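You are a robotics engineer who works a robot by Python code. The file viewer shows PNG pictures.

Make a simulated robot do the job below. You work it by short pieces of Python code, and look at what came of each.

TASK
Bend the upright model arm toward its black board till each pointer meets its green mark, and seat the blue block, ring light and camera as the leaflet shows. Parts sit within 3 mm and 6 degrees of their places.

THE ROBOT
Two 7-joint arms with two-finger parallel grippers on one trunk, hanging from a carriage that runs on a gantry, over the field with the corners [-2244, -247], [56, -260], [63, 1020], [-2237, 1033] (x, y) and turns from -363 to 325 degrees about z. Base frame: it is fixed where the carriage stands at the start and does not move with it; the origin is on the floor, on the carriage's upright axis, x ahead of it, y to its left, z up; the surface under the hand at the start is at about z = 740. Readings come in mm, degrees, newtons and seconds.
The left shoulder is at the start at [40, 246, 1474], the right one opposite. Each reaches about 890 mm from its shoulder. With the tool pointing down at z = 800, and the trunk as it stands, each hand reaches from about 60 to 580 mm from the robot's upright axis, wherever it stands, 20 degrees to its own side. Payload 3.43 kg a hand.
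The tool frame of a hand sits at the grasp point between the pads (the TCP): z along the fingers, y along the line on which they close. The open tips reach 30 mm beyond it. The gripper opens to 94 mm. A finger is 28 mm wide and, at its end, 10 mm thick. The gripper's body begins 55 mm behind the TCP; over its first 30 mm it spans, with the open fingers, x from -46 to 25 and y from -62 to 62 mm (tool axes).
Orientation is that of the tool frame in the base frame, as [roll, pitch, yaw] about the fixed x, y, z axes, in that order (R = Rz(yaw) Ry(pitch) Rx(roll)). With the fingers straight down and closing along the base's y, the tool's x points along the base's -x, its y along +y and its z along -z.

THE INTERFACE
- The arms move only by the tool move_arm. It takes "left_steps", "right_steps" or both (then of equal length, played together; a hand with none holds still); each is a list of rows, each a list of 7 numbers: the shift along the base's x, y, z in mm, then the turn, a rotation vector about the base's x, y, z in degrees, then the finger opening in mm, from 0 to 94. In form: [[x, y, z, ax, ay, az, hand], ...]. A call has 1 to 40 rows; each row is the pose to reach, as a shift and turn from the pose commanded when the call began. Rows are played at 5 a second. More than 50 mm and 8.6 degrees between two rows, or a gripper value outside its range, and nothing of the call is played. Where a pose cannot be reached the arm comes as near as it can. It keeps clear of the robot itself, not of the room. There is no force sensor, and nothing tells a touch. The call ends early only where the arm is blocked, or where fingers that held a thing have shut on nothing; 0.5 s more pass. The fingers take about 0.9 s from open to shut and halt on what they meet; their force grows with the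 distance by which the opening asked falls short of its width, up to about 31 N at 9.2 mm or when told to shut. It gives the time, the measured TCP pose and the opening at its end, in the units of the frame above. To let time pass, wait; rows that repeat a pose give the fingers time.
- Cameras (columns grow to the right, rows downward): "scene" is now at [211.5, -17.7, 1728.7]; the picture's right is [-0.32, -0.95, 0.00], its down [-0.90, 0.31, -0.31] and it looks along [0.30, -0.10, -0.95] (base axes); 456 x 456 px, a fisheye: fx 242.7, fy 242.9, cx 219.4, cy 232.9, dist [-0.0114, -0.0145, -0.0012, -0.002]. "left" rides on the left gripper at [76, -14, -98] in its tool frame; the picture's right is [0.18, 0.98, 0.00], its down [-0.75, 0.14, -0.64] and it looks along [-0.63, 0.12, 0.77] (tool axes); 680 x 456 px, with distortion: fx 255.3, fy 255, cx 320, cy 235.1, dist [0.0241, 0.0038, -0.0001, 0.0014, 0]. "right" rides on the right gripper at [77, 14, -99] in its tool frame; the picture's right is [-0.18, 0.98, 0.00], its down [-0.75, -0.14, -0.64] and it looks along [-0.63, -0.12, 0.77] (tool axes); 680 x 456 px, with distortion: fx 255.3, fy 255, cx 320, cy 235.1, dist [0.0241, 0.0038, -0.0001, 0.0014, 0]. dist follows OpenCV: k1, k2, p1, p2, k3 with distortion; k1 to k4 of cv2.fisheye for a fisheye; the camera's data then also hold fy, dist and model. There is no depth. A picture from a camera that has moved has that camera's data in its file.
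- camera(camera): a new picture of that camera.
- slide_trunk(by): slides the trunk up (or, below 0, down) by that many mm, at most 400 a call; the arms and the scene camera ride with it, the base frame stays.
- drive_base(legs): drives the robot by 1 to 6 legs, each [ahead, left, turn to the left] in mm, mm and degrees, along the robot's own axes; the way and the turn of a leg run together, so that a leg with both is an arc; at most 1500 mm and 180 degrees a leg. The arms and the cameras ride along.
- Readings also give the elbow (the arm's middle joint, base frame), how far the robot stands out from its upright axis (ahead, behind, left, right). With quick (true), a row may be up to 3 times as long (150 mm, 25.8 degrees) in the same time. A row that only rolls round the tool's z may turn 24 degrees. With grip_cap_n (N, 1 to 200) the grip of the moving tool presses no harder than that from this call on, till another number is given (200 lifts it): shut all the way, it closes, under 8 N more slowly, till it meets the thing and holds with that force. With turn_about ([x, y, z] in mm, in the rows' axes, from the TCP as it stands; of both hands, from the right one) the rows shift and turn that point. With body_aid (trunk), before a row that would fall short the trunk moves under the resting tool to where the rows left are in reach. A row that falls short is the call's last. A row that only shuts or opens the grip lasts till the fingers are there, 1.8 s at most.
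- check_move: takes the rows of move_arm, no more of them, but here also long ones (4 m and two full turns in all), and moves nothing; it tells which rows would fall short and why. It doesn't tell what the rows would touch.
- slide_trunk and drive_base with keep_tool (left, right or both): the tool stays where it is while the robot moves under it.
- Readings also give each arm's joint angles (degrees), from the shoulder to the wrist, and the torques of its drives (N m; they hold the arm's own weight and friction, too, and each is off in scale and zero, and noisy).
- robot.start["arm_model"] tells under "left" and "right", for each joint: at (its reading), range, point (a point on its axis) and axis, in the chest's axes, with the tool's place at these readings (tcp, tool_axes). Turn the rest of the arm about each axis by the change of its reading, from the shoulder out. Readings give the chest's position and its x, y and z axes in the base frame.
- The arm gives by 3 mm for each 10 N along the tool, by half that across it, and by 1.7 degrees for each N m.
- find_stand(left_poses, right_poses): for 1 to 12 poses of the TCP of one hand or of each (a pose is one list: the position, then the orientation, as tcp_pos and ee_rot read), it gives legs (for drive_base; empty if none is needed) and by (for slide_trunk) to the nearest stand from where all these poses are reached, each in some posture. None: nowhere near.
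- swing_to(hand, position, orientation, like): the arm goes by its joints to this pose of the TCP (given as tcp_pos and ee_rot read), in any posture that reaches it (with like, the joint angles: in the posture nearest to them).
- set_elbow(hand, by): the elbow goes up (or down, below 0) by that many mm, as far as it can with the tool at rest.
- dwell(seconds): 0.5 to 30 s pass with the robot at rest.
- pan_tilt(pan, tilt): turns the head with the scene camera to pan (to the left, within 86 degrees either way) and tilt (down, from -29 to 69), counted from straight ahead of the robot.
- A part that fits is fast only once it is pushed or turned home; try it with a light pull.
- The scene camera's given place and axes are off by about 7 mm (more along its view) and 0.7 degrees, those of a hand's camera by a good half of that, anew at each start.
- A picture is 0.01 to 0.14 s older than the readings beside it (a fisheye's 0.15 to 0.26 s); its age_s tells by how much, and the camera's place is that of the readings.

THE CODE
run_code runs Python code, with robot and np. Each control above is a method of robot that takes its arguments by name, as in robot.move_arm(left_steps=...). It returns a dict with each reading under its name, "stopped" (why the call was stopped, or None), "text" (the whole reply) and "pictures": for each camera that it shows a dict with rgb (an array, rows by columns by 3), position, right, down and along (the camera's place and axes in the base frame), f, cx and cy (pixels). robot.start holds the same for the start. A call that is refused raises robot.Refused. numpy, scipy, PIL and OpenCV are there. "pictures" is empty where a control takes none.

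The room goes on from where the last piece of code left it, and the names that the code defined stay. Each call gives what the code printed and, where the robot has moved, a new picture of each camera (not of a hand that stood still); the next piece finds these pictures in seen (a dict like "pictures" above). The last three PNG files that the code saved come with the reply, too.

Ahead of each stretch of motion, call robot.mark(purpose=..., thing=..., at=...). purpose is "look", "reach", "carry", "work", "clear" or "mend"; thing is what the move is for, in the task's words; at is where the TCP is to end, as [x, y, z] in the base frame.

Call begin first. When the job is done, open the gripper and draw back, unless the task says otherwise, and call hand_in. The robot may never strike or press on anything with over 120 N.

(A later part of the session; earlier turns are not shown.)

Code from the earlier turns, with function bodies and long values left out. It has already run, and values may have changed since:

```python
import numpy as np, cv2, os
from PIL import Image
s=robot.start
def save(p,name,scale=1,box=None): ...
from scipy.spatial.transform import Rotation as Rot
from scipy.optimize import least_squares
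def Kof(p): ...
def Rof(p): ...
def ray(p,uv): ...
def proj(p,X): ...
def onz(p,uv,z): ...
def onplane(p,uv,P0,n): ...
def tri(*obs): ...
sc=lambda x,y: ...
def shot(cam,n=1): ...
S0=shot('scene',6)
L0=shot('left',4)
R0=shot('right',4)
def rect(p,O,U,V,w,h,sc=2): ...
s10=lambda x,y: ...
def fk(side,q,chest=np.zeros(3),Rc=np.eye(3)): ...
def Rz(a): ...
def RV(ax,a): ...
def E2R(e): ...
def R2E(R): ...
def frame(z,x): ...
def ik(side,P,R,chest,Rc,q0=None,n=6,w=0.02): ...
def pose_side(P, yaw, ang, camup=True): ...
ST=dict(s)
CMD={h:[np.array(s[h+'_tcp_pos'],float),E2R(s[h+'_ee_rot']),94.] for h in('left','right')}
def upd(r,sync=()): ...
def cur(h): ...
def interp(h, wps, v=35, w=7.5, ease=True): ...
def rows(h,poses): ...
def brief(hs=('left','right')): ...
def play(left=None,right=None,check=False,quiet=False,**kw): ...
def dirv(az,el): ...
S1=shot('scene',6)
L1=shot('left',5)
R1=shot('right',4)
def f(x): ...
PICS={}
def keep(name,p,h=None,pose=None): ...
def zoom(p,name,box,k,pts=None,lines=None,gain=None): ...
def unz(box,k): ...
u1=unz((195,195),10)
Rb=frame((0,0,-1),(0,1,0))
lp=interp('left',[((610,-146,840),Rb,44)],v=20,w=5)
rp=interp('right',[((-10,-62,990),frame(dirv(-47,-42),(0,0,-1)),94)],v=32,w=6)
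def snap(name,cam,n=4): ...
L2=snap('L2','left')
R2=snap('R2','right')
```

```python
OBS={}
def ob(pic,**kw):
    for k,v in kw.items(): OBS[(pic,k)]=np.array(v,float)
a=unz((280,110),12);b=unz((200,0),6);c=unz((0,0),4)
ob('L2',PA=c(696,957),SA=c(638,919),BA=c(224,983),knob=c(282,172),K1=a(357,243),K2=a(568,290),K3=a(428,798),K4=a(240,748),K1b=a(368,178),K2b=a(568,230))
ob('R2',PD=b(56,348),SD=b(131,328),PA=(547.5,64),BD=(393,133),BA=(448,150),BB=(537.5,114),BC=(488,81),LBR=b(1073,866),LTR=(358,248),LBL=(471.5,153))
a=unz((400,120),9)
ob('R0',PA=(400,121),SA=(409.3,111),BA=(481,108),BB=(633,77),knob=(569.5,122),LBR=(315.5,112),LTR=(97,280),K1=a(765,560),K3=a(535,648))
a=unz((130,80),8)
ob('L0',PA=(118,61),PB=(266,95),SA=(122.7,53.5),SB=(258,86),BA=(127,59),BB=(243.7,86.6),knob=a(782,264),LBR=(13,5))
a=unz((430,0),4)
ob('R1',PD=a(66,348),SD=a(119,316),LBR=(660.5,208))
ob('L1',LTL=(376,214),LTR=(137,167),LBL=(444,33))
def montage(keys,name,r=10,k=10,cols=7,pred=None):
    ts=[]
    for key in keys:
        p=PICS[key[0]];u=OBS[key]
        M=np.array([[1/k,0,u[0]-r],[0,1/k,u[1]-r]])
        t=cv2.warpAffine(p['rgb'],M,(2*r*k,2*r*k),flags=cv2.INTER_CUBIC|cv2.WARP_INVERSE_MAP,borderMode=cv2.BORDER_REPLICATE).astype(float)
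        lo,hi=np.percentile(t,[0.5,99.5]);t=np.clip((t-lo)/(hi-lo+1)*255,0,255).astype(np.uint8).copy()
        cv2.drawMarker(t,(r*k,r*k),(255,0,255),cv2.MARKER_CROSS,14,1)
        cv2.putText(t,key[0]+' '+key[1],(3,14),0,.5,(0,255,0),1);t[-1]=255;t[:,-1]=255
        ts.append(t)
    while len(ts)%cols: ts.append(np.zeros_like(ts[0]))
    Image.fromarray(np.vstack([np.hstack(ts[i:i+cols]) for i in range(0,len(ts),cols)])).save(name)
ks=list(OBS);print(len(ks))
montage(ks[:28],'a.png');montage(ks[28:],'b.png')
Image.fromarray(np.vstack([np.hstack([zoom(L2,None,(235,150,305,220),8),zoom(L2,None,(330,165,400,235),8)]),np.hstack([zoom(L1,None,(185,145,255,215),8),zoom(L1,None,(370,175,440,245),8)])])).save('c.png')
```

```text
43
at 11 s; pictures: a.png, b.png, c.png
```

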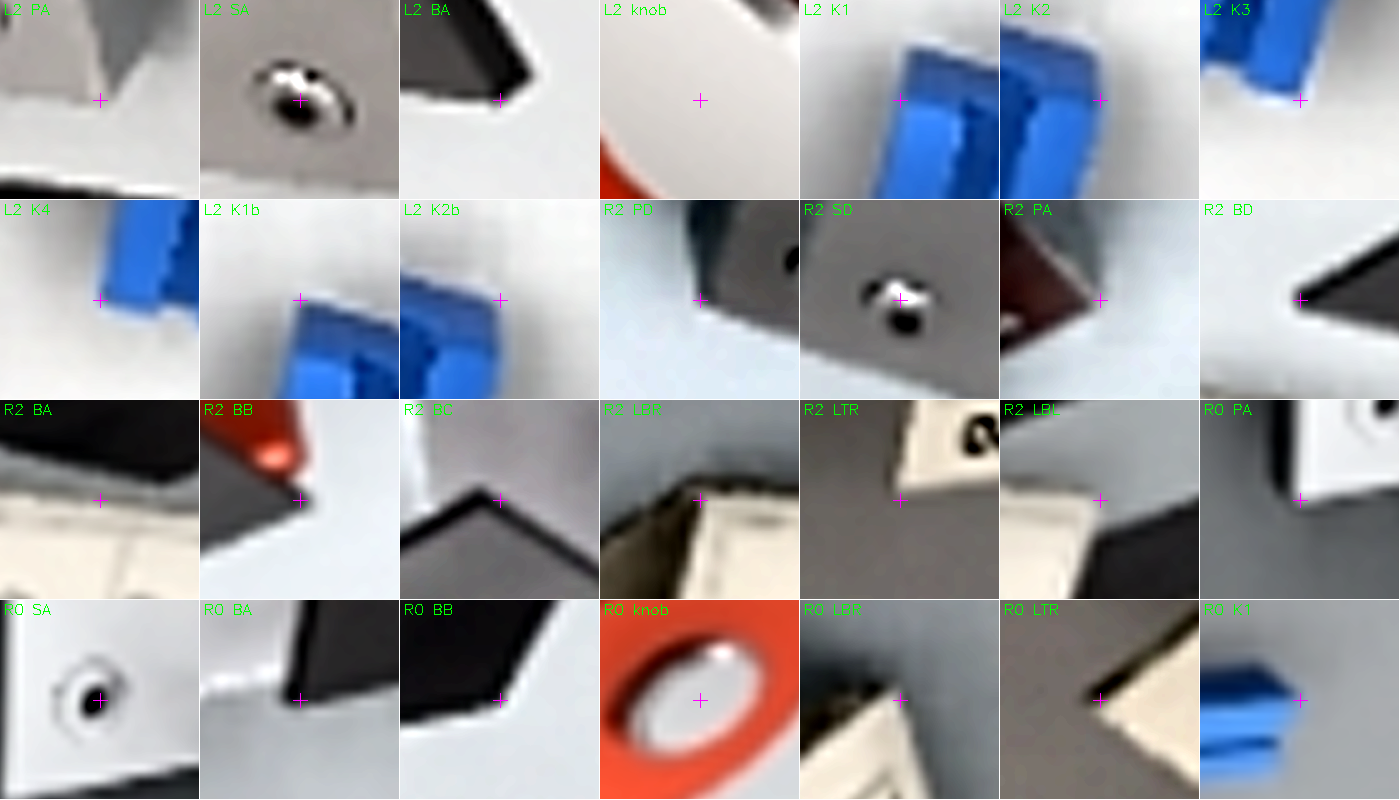

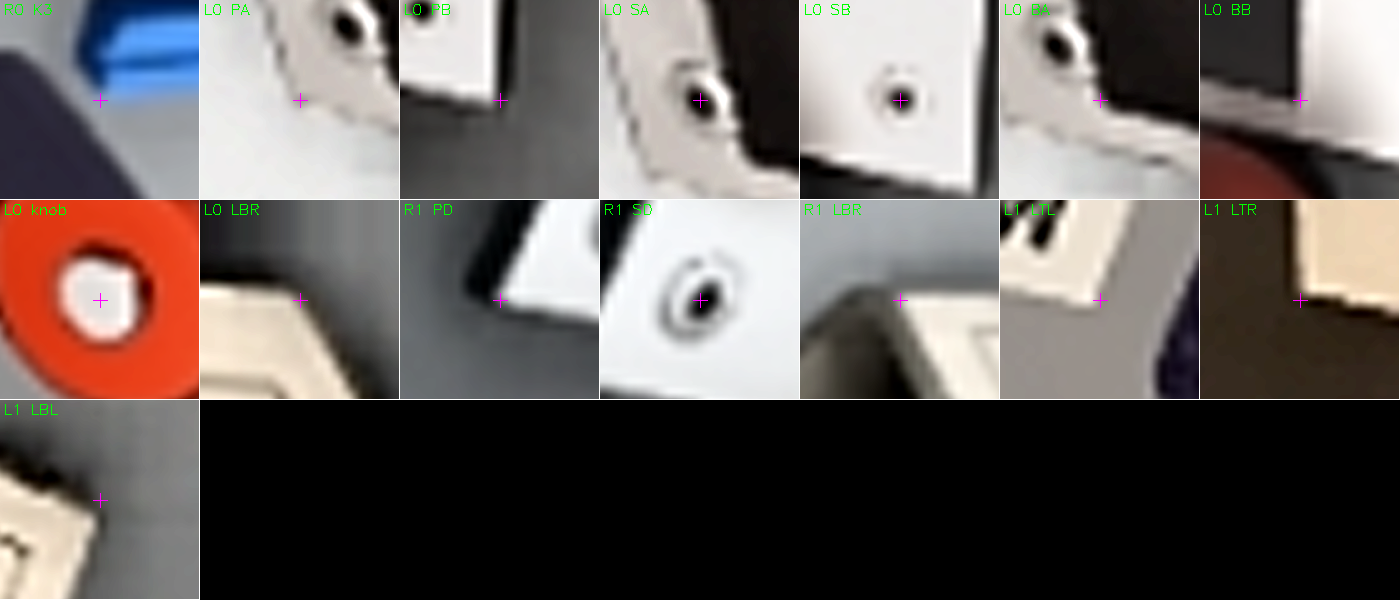

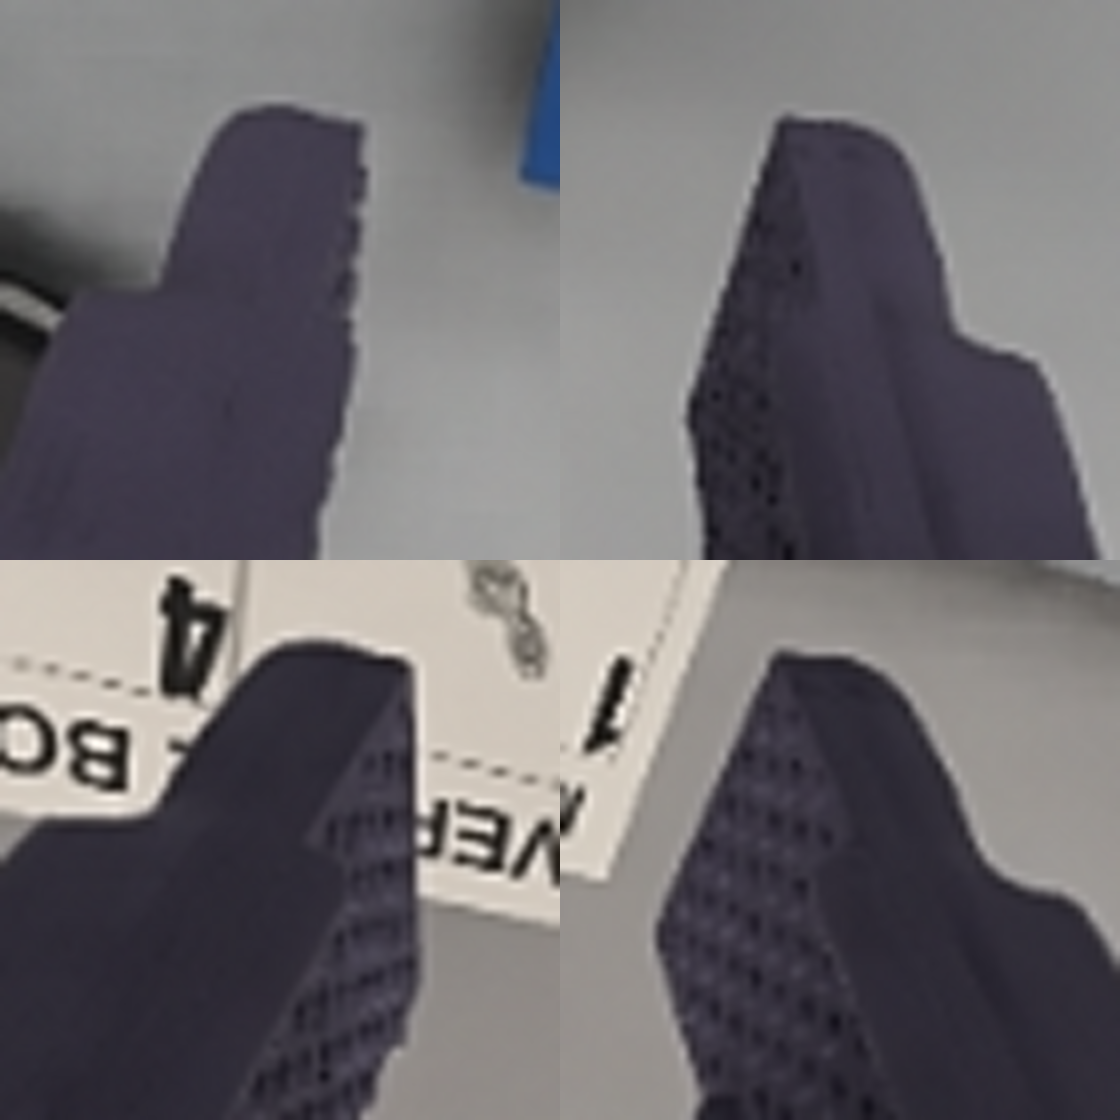

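```python
def nud(pic,**kw):
    for k,v in kw.items(): OBS[(pic,k)]=OBS[(pic,k)]+np.array(v)/10
OBS[('R2','PB')]=OBS.pop(('R2','PA'))
nud('L2',PA=(5,3),SA=(-2,8),K3=(-2,0))
nud('R2',SD=(5,18),PB=(-5,6),PD=(2,3),BD=(-2,4),BA=(66,-15),BB=(14,3),BC=(-21,2),LBR=(3,-8),LTR=(-2,-9),LBL=(2,0))
nud('R0',PA=(-4,3),SA=(-8,1),BA=(-5,8),BB=(2,8),knob=(-5,-2),LBR=(0,-6),LTR=(-6,10))
nud('L0',PA=(-8,3),PB=(-5,5),SA=(0,1),BA=(4,8),BB=(-2,3),knob=(0,-1),LBR=(-5,-9))
nud('R1',PD=(-3,2),SD=(0,2),LBR=(-8,-9))
nud('L1',LTL=(-6,8),LTR=(3,-10),LBL=(0,14))
for k in ('LBR','LTR','LBL'): pass
FO=[('left',44.1,1,-1,(280.1,164.6)),('left',44.1,1,1,(357.1,179.1)),('left',44.1,-1,1,(345.4,216.1)),
    ('left',93.8,1,-1,(236.1,157.1)),('left',93.8,-1,-1,(237.3,197.7)),('left',93.8,1,1,(396.4,186.1)),('left',93.8,-1,1,(381.4,220.8))]
for n,p in PICS.items():
    if p['hand']:
        P,R=p['tcp'];print(n,(p['position']-P)@R,R2E(R.T@Rof(p)))
Image.fromarray(np.hstack([zoom(R1,None,(190,180,260,250),8),zoom(R1,None,(385,150,455,220),8)])).save('c.png')
```

```text
L1 [ 75.42 -15.28 -97.67] [-40.06   0.03  79.37]
R1 [  78.42   13.37 -100.64] [-39.82  -0.03 100.73]
L0 [ 76.17 -14.71 -98.87] [-39.99   0.04  79.34]
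R0 [ 77.   15.3 -98.6] [-39.96  -0.05 100.67]
L2 [ 75.97 -16.13 -97.19] [-39.92  -0.07  79.29]
R2 [ 79.12  15.05 -99.97] [-39.89   0.1  100.51]
at 11 s; pictures: c.png
```

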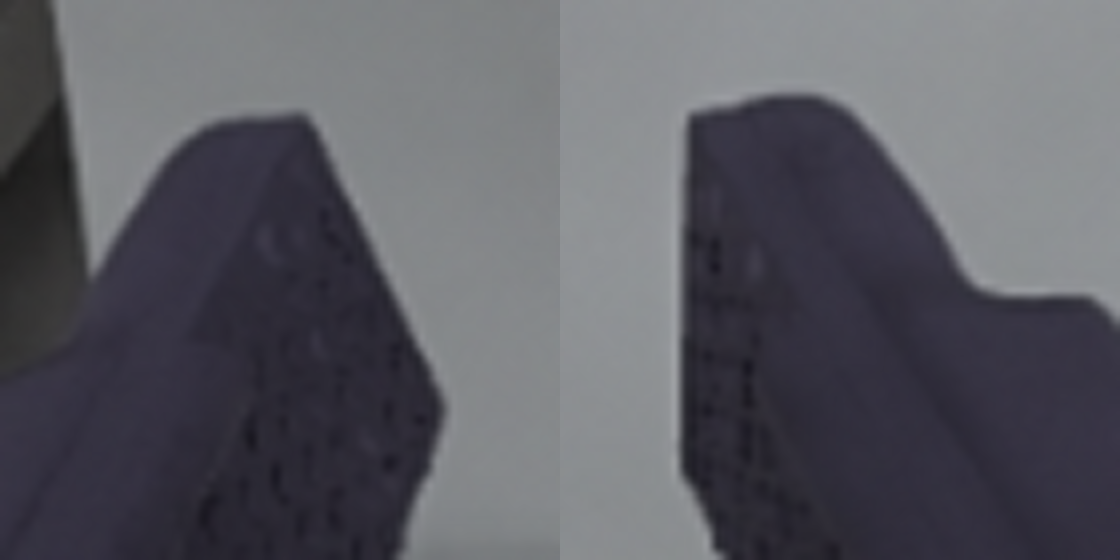

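```python
a=unz((190,180),8);b=unz((385,150),8)
FO+=[('right',93.9,1,-1,a(307,112)),('right',93.9,-1,-1,a(447,405)),('right',93.9,1,1,b(688-560,115)),('right',93.9,-1,1,b(680-560,468))]
NOM={'left':(np.array([75.9,-15.2,-98.]),E2R([-40,0,79.35])),'right':(np.array([78.1,14.6,-99.6]),E2R([-39.9,0,100.65]))}
ob('S0',PB=sc(214,568),PA=sc(397,514),PC=sc(367,997),BB=sc(237,565),BA=sc(356,523),BD=sc(427,713),BC=sc(301,757),knob=sc(242,531),F=sc(331,638))
a=unz((95,225),10)
ob('S1',PA=a(376,113),PB=a(330,578),PC=u1(455,928),BA=a(352,205),BB=a(326,515),BC=a(803,545),BD=a(822,212),knob=a(252,459),F=a(563,367))
PRI=[]  # extra constraints: functions of the point dict
def corr(p,dc,dp=np.zeros(6)):
    q=dict(p);R=Rof(p);pos=np.array(p['position'])
    q['position']=pos+R@dc[:3]+dp[:3]
    R=Rot.from_rotvec(dp[3:],degrees=True).as_matrix()@R@Rot.from_rotvec(dc[3:],degrees=True).as_matrix()
    q['right'],q['down'],q['along']=R.T; return q
def toolcam(h):
    q=dict(L0 if h=='left' else R0);q['position']=NOM[h][0];q['right'],q['down'],q['along']=NOM[h][1].T;return q
CAL={h:np.zeros(6) for h in('left','right',None)};PTS={};CP={}
def BA(verbose=True,sp=.6,sr=.08):
    from collections import Counter
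    cnt=Counter(k[1] for k in OBS);names=[n for n in cnt if cnt[n]>1]
    pn=sorted({k[0] for k in OBS if k[1] in names})
    X0=[tri(*[(PICS[k[0]],u) for k,u in OBS.items() if k[1]==n])[0] for n in names]
    hs=['left','right',None]
    byp={p:[k[1] for k in OBS if k[0]==p and k[1] in names] for p in pn}
    def unpack(x): return dict(zip(hs,x[:18].reshape(3,6))),x[18:21],dict(zip(pn,x[21:21+6*len(pn)].reshape(-1,6))),dict(zip(names,x[21+6*len(pn):].reshape(-1,3)))
    def f(x,show=False):
        C,fa,DP,X=unpack(x);r=[]
        for p in pn:
            q=corr(PICS[p],C[PICS[p]['hand']],DP[p]);e=proj(q,np.array([X[n] for n in byp[p]]))-np.array([OBS[(p,n)] for n in byp[p]])
            sg=np.array([1.2 if n[0]=='L' else .5 for n in byp[p]])
            r+=list((e/sg[:,None]).ravel());r+=list(DP[p]/([sp]*3+[sr]*3))
            if show: print(p,DP[p],{n:round(float(np.linalg.norm(v)),1) for n,v in zip(byp[p],e)})
        for h,g,sx,sy,uv in FO:
            e=proj(corr(toolcam(h),C[h]),[sx*fa[0],sy*(g/2+fa[2]),fa[1]])-uv;r+=list(e/.5)
            if show: print(e,end=' ')
        r+=[(fa[1]-30)/.5,(fa[0]-13)/3,fa[2]/.4]
        for h in hs: r+=list(C[h]/(([3]*3+[.4]*3) if h else ([6,6,10]+[.7]*3)))
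        for g in PRI: r+=list(g(X))
        return np.array(r)
    x0=np.r_[np.zeros(18),13,30,0,np.zeros(6*len(pn)),np.ravel(X0)]
    sol=least_squares(f,x0,loss='soft_l1',f_scale=2)
    C,fa,DP,X=unpack(sol.x);CAL.update(C);PTS.update(X)
    sd=unpack(np.sqrt(np.diag(np.linalg.pinv(sol.jac.T@sol.jac))))
    for p in PICS: CP[p]=corr(PICS[p],C[PICS[p]['hand']],DP.get(p,np.zeros(6)))
    if verbose: f(sol.x,True)
    print('\ncost',sol.cost,'finger',fa)
    for h in hs: print(h,C[h],'+-',sd[0][h])
    for n in names: print(n,X[n],'+-',sd[3][n])
PRI.append(lambda X:[(X[k][2]-X['PA'][2])/.2 for k in('PB','PC','PD')]+[(X[k][2]-X['BA'][2])/.2 for k in('BB','BC','BD')]+[(X['SA'][2]-X['SD'][2])/.3])
def rectc(X,a,b,c,d): return list((X[a]+X[c]-X[b]-X[d])[:2]/.2)+[(np.linalg.norm(X[a]-X[c])-np.linalg.norm(X[b]-X[d]))/.2]
PRI.append(lambda X:rectc(X,'PA','PB','PC','PD')+rectc(X,'BA','BB','BC','BD'))
BA()
```

```text
L0 [-0.01 -0.04 -0.16 -0.    0.    0.01] {'PA': 0.1, 'PB': 0.3, 'SA': 0.0, 'BA': 0.2, 'BB': 0.1, 'knob': 0.4, 'LBR': 0.6}
L1 [-0.04  0.1  -0.16  0.03 -0.   -0.  ] {'LTR': 0.9, 'LBL': 0.3}
L2 [ 0.12 -0.03  0.05 -0.02 -0.   -0.01] {'PA': 0.3, 'SA': 0.0, 'BA': 0.1, 'knob': 0.1, 'K1': 0.0, 'K3': 0.1}
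R0 [-0.02 -0.02  0.1  -0.01  0.    0.02] {'PA': 0.2, 'SA': 0.0, 'BA': 0.1, 'BB': 0.2, 'knob': 0.3, 'LBR': 0.8, 'LTR': 0.3, 'K1': 0.1, 'K3': 0.2}
R1 [ 0.15 -0.03  0.09 -0.   -0.03  0.  ] {'PD': 0.0, 'SD': 0.1, 'LBR': 0.2}
R2 [-0.09  0.18  0.04  0.04 -0.02 -0.02] {'PD': 0.2, 'SD': 0.1, 'BD': 0.0, 'BA': 0.1, 'BB': 0.3, 'BC': 0.3, 'LBR': 0.7, 'LTR': 0.2, 'LBL': 0.9, 'PB': 0.3}
S0 [-0.2  -0.02  0.06 -0.01  0.06  0.  ] {'PB': 0.9, 'PA': 0.8, 'PC': 0.3, 'BB': 1.3, 'BA': 0.5, 'BD': 0.8, 'BC': 0.5, 'knob': 1.0, 'F': 0.1}
S1 [ 0.08 -0.14 -0.02 -0.05 -0.03 -0.01] {'PA': 0.4, 'PB': 0.3, 'PC': 0.8, 'BA': 0.5, 'BB': 0.8, 'BC': 0.2, 'BD': 0.3, 'knob': 0.2, 'F': 0.1}
[0.31 0.55] [-0.07 -0.24] [ 0.02 -0.62] [-0.09 -0.04] [-0.36  0.34] [ 0.33 -0.25] [-0.15  0.39] [ 0.09 -0.01] [0.23 0.49] [-0.24  0.12] [-0.07 -0.81] 
cost 32.163342875511205 finger [13.62 29.94  0.72]
left [  3.88   3.35 -10.3   -0.1    0.04  -0.3 ] +- [0.49 0.53 0.93 0.16 0.16 0.11]
right [ 1.75 -1.13  2.83  0.42  0.35  0.01] +- [0.39 0.5  0.8  0.15 0.12 0.09]
None [  0.61   1.61 -15.99  -0.29   0.71   0.56] +- [4.87 4.88 3.6  0.3  0.28 0.2 ]
PA [ 486.14 -261.7   749.86] +- [0.69 0.73 1.07]
SA [ 474.71 -250.69  751.04] +- [0.7  0.72 1.12]
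BA [ 463.22 -199.85  829.74] +- [0.61 0.6  0.86]
knob [502.34 -94.01 814.01] +- [0.66 0.59 0.96]
K1 [ 603.7  -128.94  750.41] +- [0.68 0.72 1.52]
K3 [ 614.46 -165.13  750.26] +- [0.72 0.79 1.46]
PD [  11.75 -259.19  749.88] +- [0.75 0.88 1.07]
SD [  23.53 -248.61  751.05] +- [0.79 0.91 1.13]
BD [ 264.3  -198.91  829.74] +- [1.03 0.67 0.89]
BB [463.84 -68.53 829.75] +- [0.6  0.65 0.88]
BC [264.91 -67.61 829.71] +- [0.94 0.67 0.87]
LBR [ 452.91 -372.81  743.07] +- [1.23 1.36 1.92]
LTR [ 468.78 -521.51 1004.72] +- [1.39 2.26 1.7 ]
LBL [ 871.11 -330.31  744.38] +- [5.28 4.44 5.54]
PB [487.26 -53.67 749.87] +- [0.7  0.76 1.07]
PC [ 12.85 -51.15 749.85] +- [0.77 1.06 1.08]
F [ 363.24 -133.51  837.23] +- [ 5.58  4.11 23.47]
at 11 s; pictures: none, as the robot has not moved
```

```python
p=CP['L2']
def boxpts(x,z0=740):
    c=np.array([x[0],x[1],z0]);R=Rz(x[2]);l,w,h=x[3:6]
    d={'K1':(l/2,w/2,h),'K2':(l/2,-w/2,h),'K3':(-l/2,-w/2,h),'K4':(-l/2,w/2,h),'K1b':(l/2,w/2,0),'K2b':(l/2,-w/2,0),'K3b':(-l/2,-w/2,0),'K4b':(-l/2,w/2,0)}
    return {k:c+R@v for k,v in d.items()}
ks=['K1','K2','K3','K4','K1b','K2b']
sol=least_squares(lambda x:np.ravel([proj(p,boxpts(x)[k])-OBS[('L2',k)] for k in ks]),[609,-147,90,36,12,11]);print(sol.x,sol.fun)
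BX=sol.x;bp=boxpts(BX)
def boxlines(p,bp): return [proj(p,np.array([bp[k] for k in l])) for l in(['K1','K2','K3','K4','K1'],['K1b','K2b','K3b','K4b','K1b'])]
Image.fromarray(np.hstack([zoom(CP['R0'],None,(450,165,490,205),14,lines=boxlines(CP['R0'],bp)),zoom(CP['L0'],None,(190,137,230,177),14,lines=boxlines(CP['L0'],bp))])).save('a.png')
zoom(R2,'b.png',(445,110,490,142),22)
save(np.vstack([rect(CP[n],(404,-159,833),(-1,0,0),(0,1,0),80,50,10) for n in('R2','S2')]),'c.png')
```

```text
[ 609.08 -146.12   85.73   35.11   13.25   11.86] [ 0.25 -0.45  0.    0.42  0.17 -0.15  0.03  0.19 -0.16 -0.15 -0.28  0.14]
at 11 s; pictures: a.png, b.png, c.png
```

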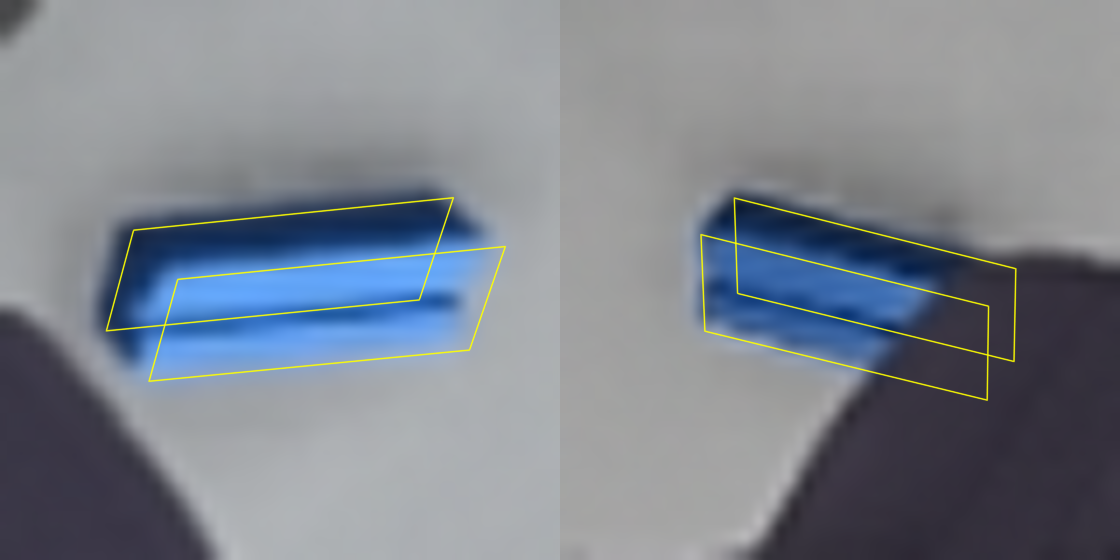

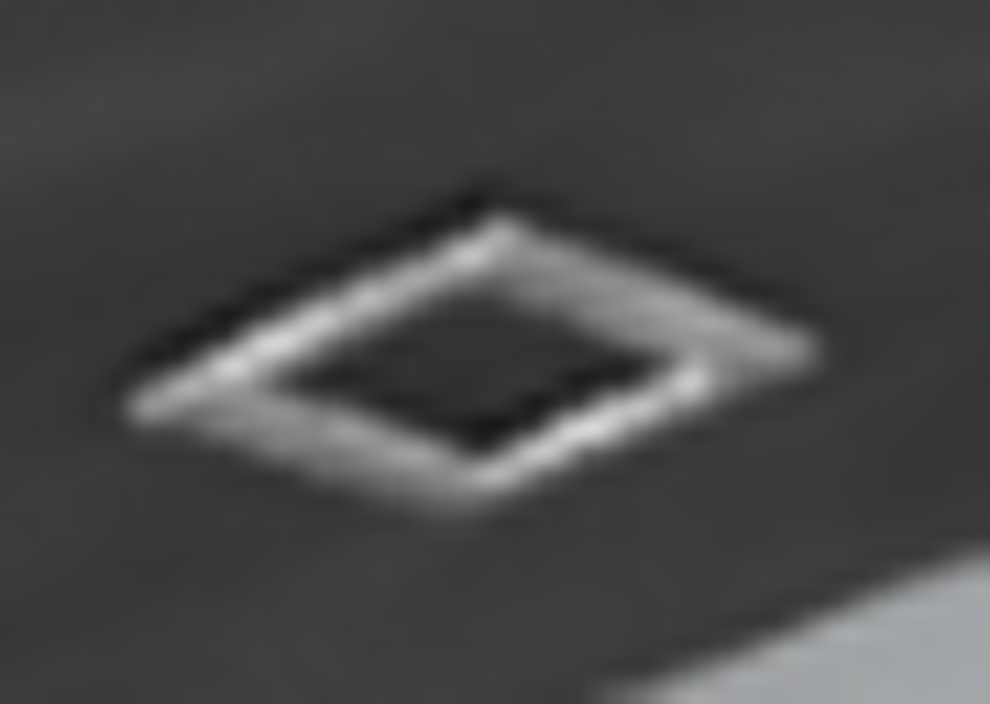

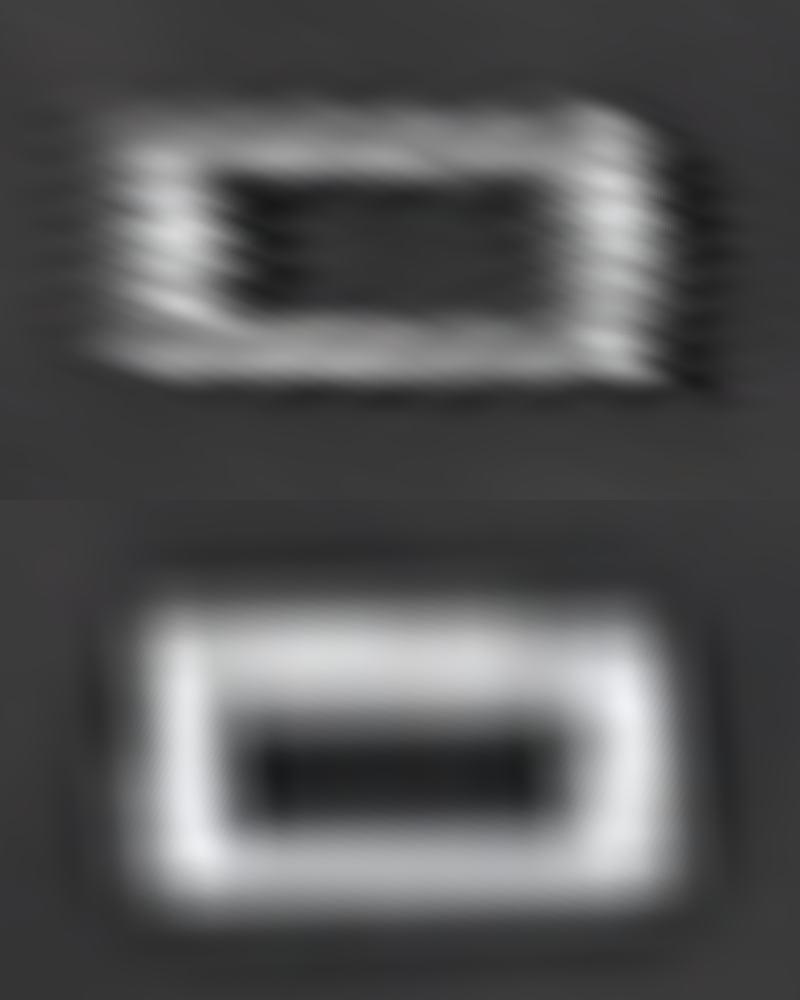

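```python
def snap(name,cam,n=4):
    r=robot.camera(camera=cam); upd(r)
    p=keep(name,shot(cam,n),cam if cam!='scene' else None)
    CP[name]=corr(p,CAL[p['hand']]); return CP[name]
def tcp_of(name):
    p=PICS[name];h=p['hand'];R=Rof(p)@NOM[h][1].T
    return p['position']-R@NOM[h][0],R
Rb=frame((0,0,-1),dirv(85.7,0))
robot.mark(purpose='reach',thing='blue block',at=[609,-146.5,774])
r=play(left=interp('left',[((609,-146.5,788),Rb,30)],v=20))
p=snap('L3','left');print(tcp_of('L3')[0])
zoom(p,'a.png',(260,130,380,250),8,lines=boxlines(p,bp))
```

```text
left [610.6, -144.6, 787.2] [179.9, -0.1, 86.0] grip 30.0 q [29.4, 12.3, 10.0, 43.8, -20.5, -74.1, -19.5] tau [17.71, 5.29, 0.88, 9.69, -0.02, -0.05, 0.02] elbow [426.8, 136.0, 1103.1] err [ 1.6  1.9 -0.8] [ 0.09 -0.11  0.3 ]
t 11.8 base [45.2, 238.4, -69.7] chest [45.1, 240.2, 1374.6] stopped None
[ 610.93 -144.85  788.21]
at 12 s; pictures: scene, left, a.png
```

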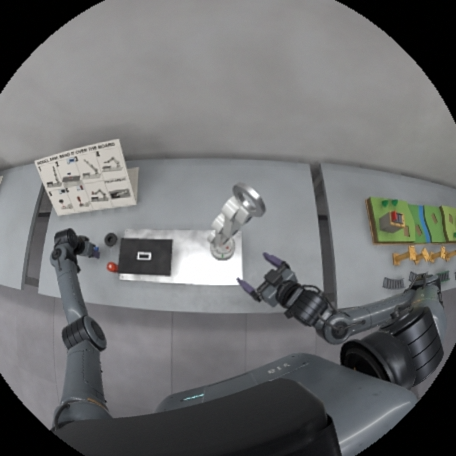

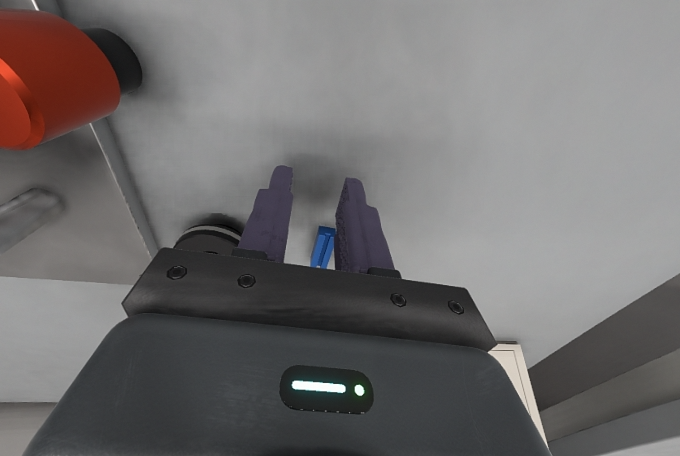

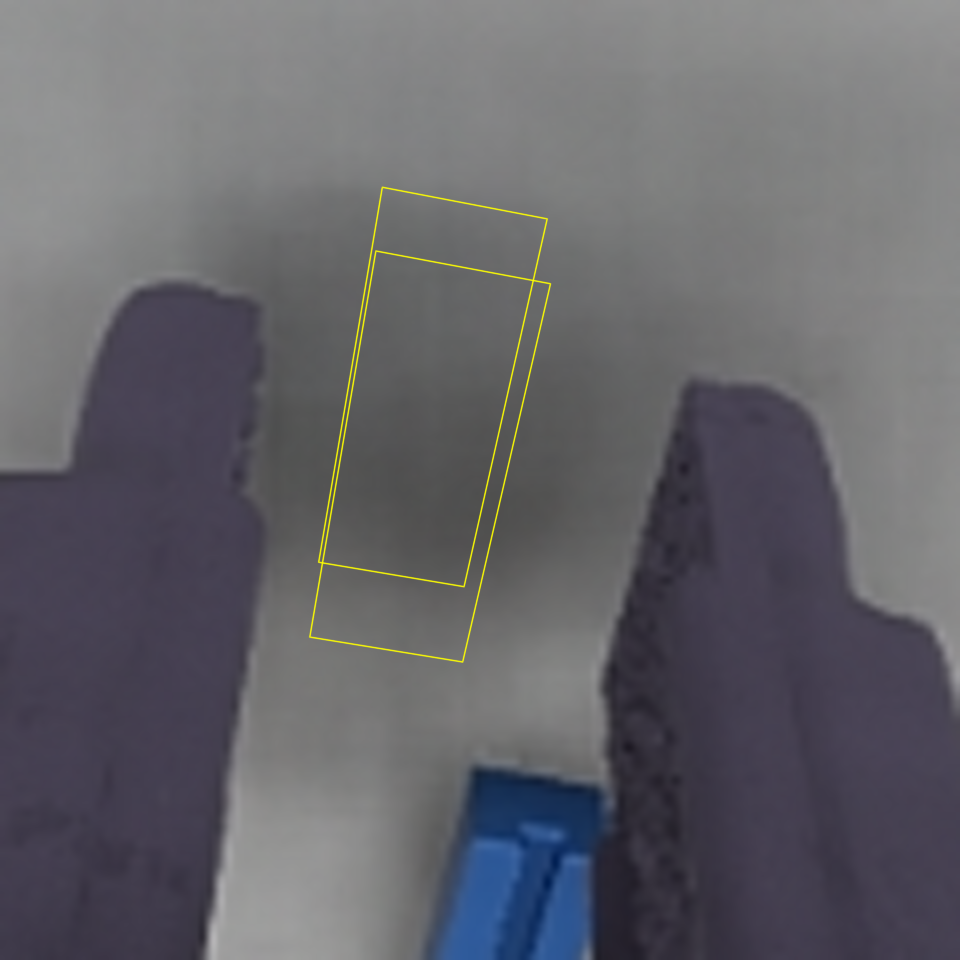

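```python
S3=snap('S3','scene');p=snap('L3','left')
Image.fromarray(np.hstack([zoom(CP['S2'],None,(70,220,130,285),10),zoom(S3,None,(70,220,130,285),10)])).save('a.png')
zoom(p,'b.png',(0,0,680,456),2,lines=[proj(p,np.linspace(PTS['PA'],PTS['PB'],20))],pts=proj(p,np.array([PTS['knob'],PTS['LBL']])))
zoom(p,'c.png',(295,215,355,280),15)
print(onz(p,(327,226.5),740))
```

```text
[ 624.19 -184.83  740.  ]
at 12 s; pictures: a.png, b.png, c.png
```

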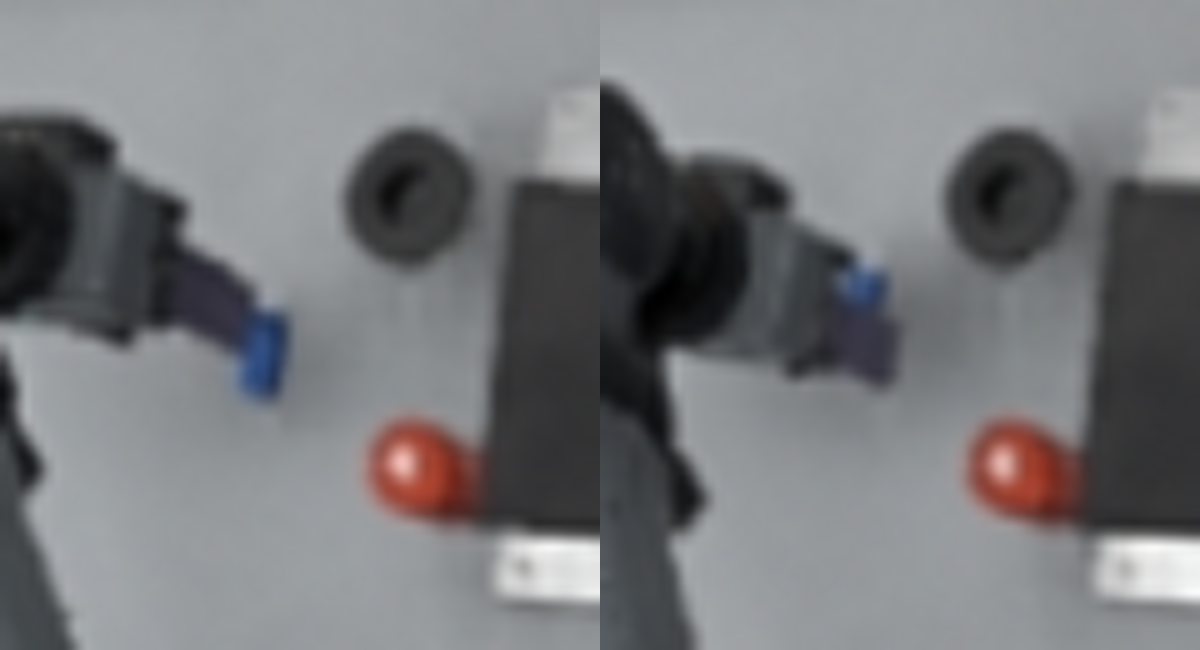

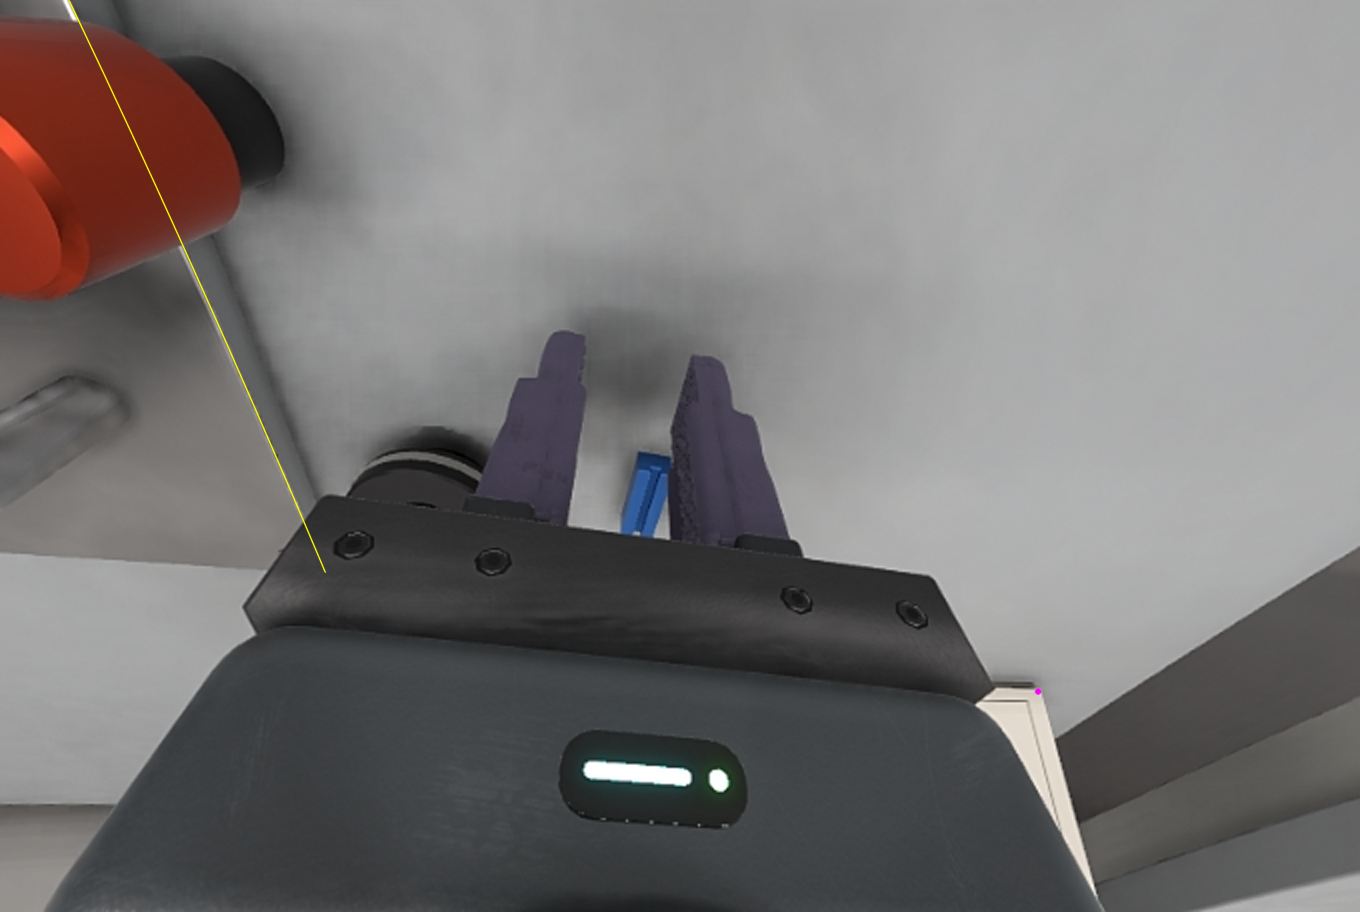

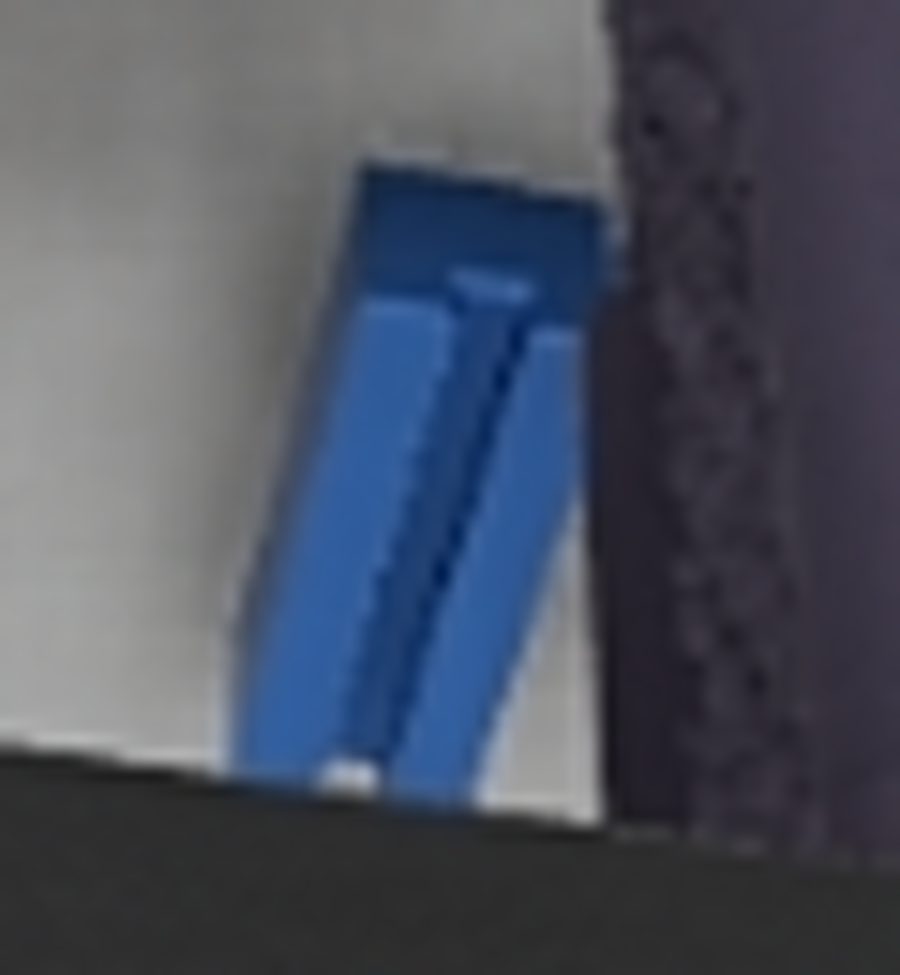

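```python
a=unz((295,215),15)
o={'K1b':a(360,160),'K2b':a(610,203),'K1':a(362,295),'K4':a(236,778),'K3':a(472,812)}
sol=least_squares(lambda x:np.ravel([proj(p,boxpts(np.r_[x,BX[3:]])[k])-v for k,v in o.items()]),[622,-200,85]);print(sol.x,sol.fun)
BX2=np.r_[sol.x,BX[3:]];bp=boxpts(BX2)
print('ring',tri((CP['L0'],(160.3,111.7)),(CP['R0'],(436.5,156))))
Rb=frame((0,0,-1),dirv(BX2[2],0))
robot.mark(purpose='reach',thing='blue block',at=[float(BX2[0]),float(BX2[1]),774])
r=play(left=interp('left',[((BX2[0]-1,BX2[1]-1,788),Rb,30)],v=20))
p=snap('L4','left');print(tcp_of('L4')[0])
zoom(p,'a.png',(260,130,380,250),8,lines=boxlines(p,bp))
```

```text
[ 622.75 -202.05   85.34] [ 0.14 -0.33  0.12 -0.49 -0.09  0.49 -0.07  0.22 -0.1   0.18]
ring (array([ 539.97, -211.52,  760.92]), [0.3, 0.3])
CHECK 3 left hand would fall short: row 3 (row 3: the arm is stretched; short by 14.0 mm and 0.0 degrees; the last pose is in reach with the trunk moved by -150.0 mm; with body_aid the robot looks for a place from which the rows are in reach)
[ 610.93 -144.85  788.21]
at 12 s; pictures: scene, a.png
```

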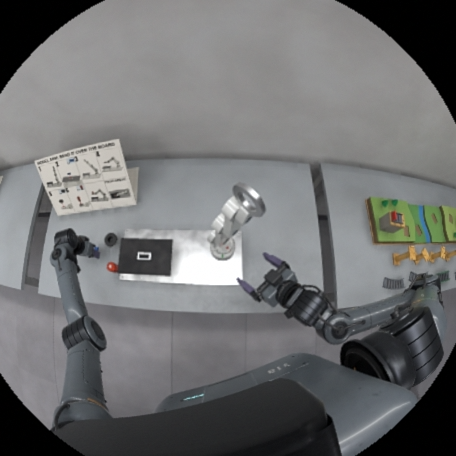

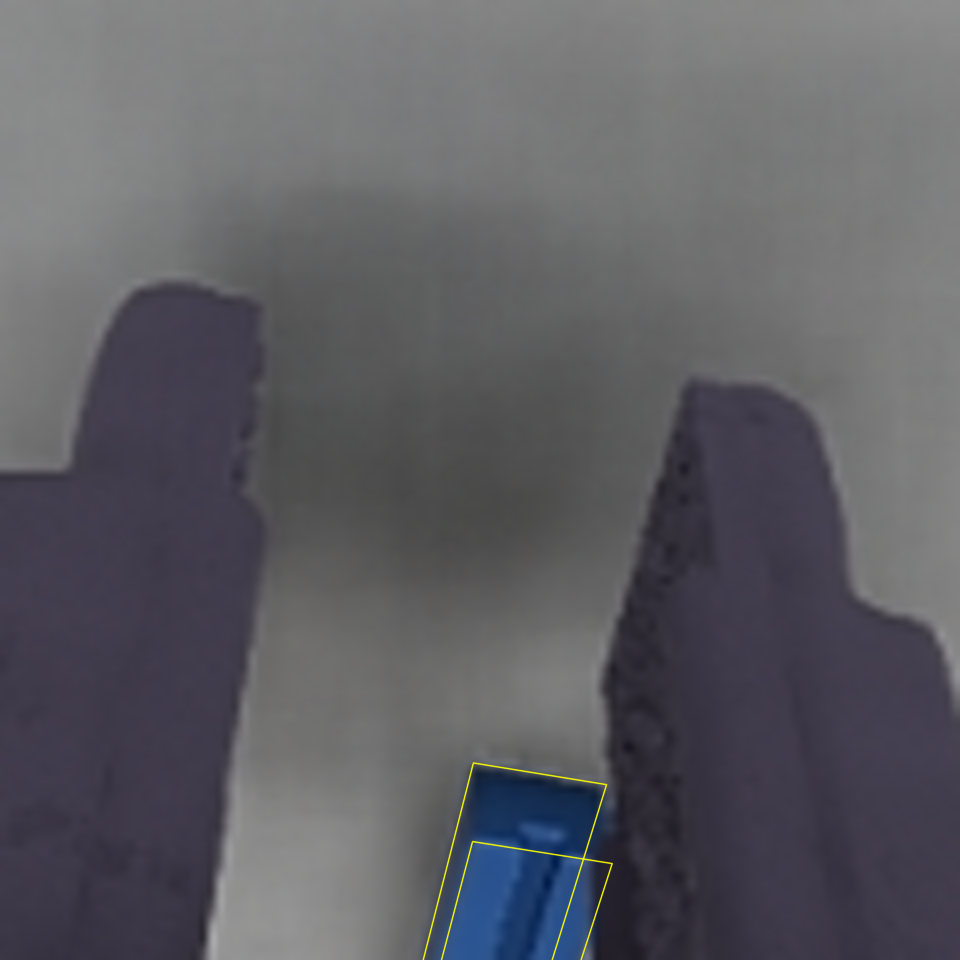

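```python
Rc=np.array(ST['chest axes']).T;ch=np.array(ST['chest position'])
for dz in(-50,-70,-90):
    q=ST['left_joint angles']
    for P,R in [((622.7,-202,774),Rb),((560,-180,890),frame((0,0,-1),dirv(110,0))),((364,-134,890),frame((0,0,-1),(-1,0,0))),((364,-134,890),frame((0,0,-1),(1,0,0)))]:
        q,e=ik('left',np.array(P),R,ch+[0,0,dz],Rc,q,n=1);print(dz,P,np.round(q),round(e,1))
```

```text
-50 (622.7, -202, 774) [ 43.  11.   8.  28.  -9. -72. -30.] 0.0
-50 (560, -180, 890) [  27.    6.    3.   74.   20. -102.  -25.] 0.0
-50 (364, -134, 890) [  10.    4.  -20.  100.   22. -110.   67.] 0.0
-50 (364, -134, 890) [   9.    2.  -15.  101.   12. -109. -107.] 0.0
-70 (622.7, -202, 774) [ 43.  14.   5.  31. -27. -74. -12.] 0.0
-70 (560, -180, 890) [  27.    6.    5.   77.   11. -105.  -18.] 0.0
-70 (364, -134, 890) [  11.    5.  -19.  103.   21. -113.   69.] 0.0
-70 (364, -134, 890) [  10.    2.  -16.  103.   13. -112. -107.] 0.0
-90 (622.7, -202, 774) [ 43.  16.   4.  34. -37. -76.  -2.] 0.0
-90 (560, -180, 890) [  28.    4.    9.   79.   -2. -108.   -8.] 0.0
-90 (364, -134, 890) [  10.    0.  -13.  105.    6. -115.   77.] 0.0
-90 (364, -134, 890) [  10.    0.  -13.  105.    6. -115. -103.] 0.0
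at 12 s; pictures: none, as the robot has not moved
```

```python
robot.mark(purpose='reach',thing='blue block',at=[float(BX2[0]),float(BX2[1]),774])
r=upd(robot.slide_trunk(by=-62,keep_tool='left'),sync=('left','right'));brief()
p=snap('L4','left');print(tcp_of('L4')[0]);R3=snap('R3','right')
CMD['left'][:2]=tcp_of('L4');CMD['right'][:2]=tcp_of('R3')
r=play(left=interp('left',[((BX2[0],BX2[1],787),Rb,30)],v=20))
p=snap('L5','left');print(tcp_of('L5')[0])
zoom(p,'a.png',(260,130,380,250),8,lines=boxlines(p,bp))
```

```text
left [610.5, -144.6, 788.5] [179.9, 0.0, 86.0] grip 30.0 q [26.3, 10.0, 16.0, 59.1, -26.3, -86.7, -17.0] tau [18.07, 6.3, 0.2, 9.68, 0.04, 0.05, -0.02] elbow [413.3, 149.1, 1026.0] err [0. 0. 0.] [0. 0. 0.]
right [-10.8, -61.1, 927.3] [179.7, 47.7, 132.6] grip 93.9 q [-11.5, 59.5, -69.9, 143.4, 48.8, -43.0, 12.2] tau [4.06, 5.68, -0.03, 8.63, 0.04, 0.64, -0.19] elbow [-442.9, 45.7, 1118.6] err [0. 0. 0.] [0. 0. 0.]
t 13.5 base [45.2, 238.4, -69.7] chest [44.7, 240.0, 1312.9] stopped None
[ 610.2  -145.45  787.13]
left [623.0, -200.4, 787.4] [179.9, -0.1, 85.5] grip 30.0 q [40.4, 12.5, 7.7, 36.4, -19.9, -77.5, -19.5] tau [20.95, 4.52, 1.04, 9.65, -0.12, -0.09, -0.01] elbow [446.4, 93.2, 1083.1] err [0.25 1.65 0.4 ] [ 0.09 -0.11  0.16]
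t 14.5 base [45.2, 238.4, -69.7] chest [44.9, 239.9, 1312.9] stopped None
[ 623.94 -201.67  785.94]
at 14 s; pictures: scene, right, left, a.png
```

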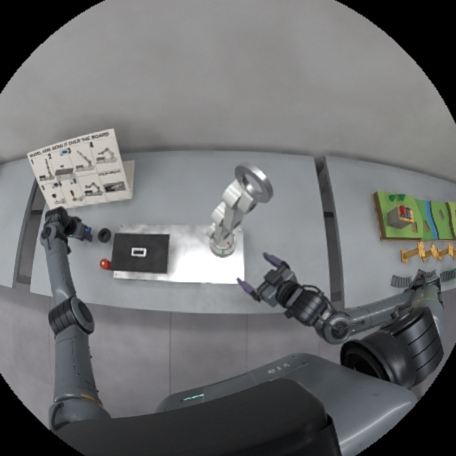

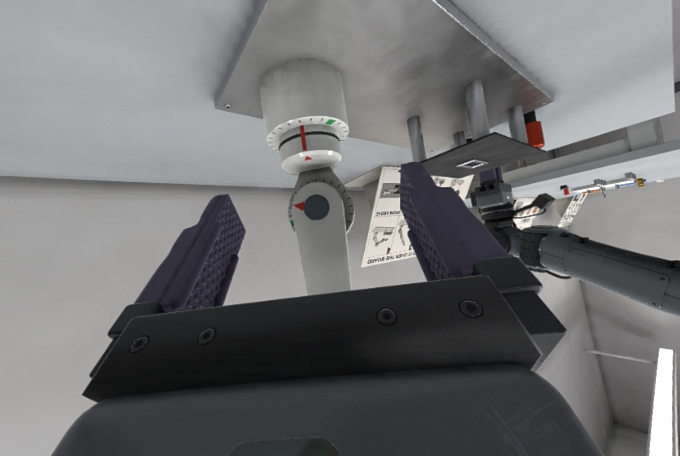

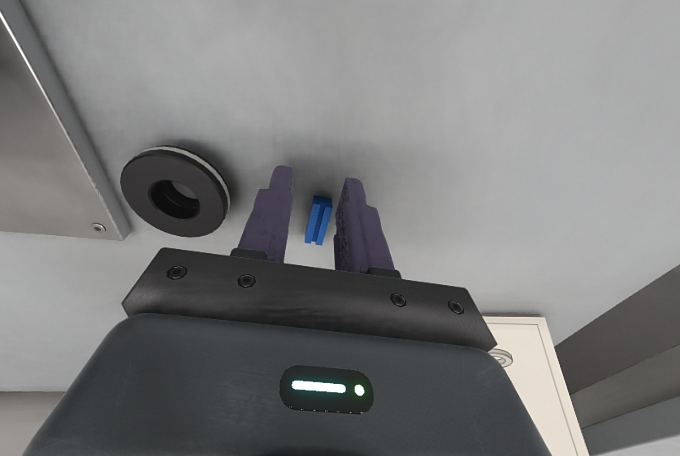

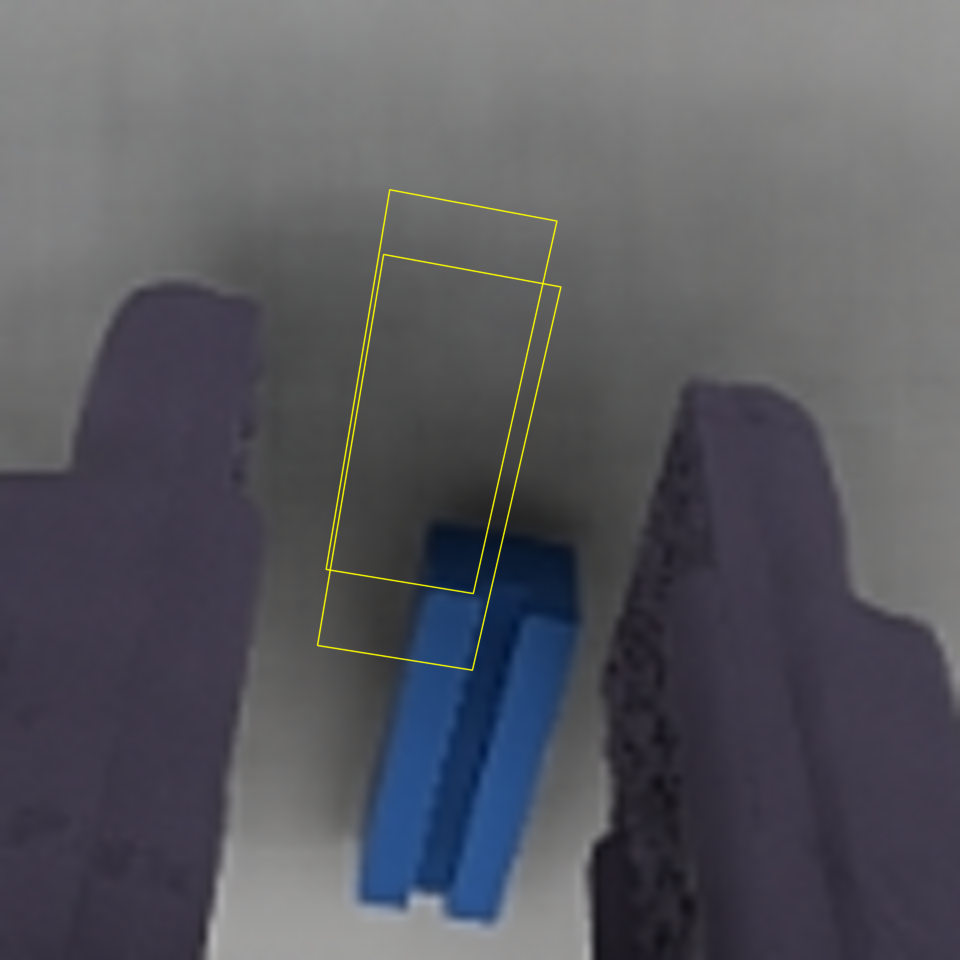

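```python
a=unz((260,130),8)
o={'K1b':a(429,520),'K2b':a(577,547),'K1':a(424,590),'K2':a(581,620),'K4':a(357,902),'K3':a(496,925)}
p=CP['L5']
sol=least_squares(lambda x:np.ravel([proj(p,boxpts(x)[k])-v for k,v in o.items()]),np.r_[630,-230,85,BX[3:]]);print(sol.x,sol.fun)
BX3=sol.x;bp=boxpts(BX3)
zoom(CP['L4'],'a.png',(260,170,380,290),8,lines=boxlines(CP['L4'],bp))
zoom(p,'b.png',(80,130,250,255),7)
play(left=interp('left',[((BX3[0],BX3[1],786),Rb,30),((BX3[0],BX3[1],772),Rb,30)],v=10),check=True)
print(ik('left',np.array((BX3[0],BX3[1],773)),Rb,np.array(ST['chest position']),Rc,ST['left_joint angles'],n=1))
```

```text
[ 628.27 -231.19   84.7    35.16   13.3    11.32] [-0.11  0.03  0.02 -0.04  0.12  0.2   0.07 -0.17 -0.07  0.09 -0.04 -0.12]
CHECK 5 left hand would fall short: row 4, 5 (row 4: the arm is stretched; short by 5.0 mm and 0.0 degrees; the last pose is in reach with the trunk moved by -150.0 mm; with body_aid the robot looks for a place from which the rows are in reach)
(array([ 54.4 ,  10.37,   7.36,  10.31,   0.03, -64.09, -37.8 ]), np.float64(7.194045581095451))
at 14 s; pictures: scene, a.png, b.png
```

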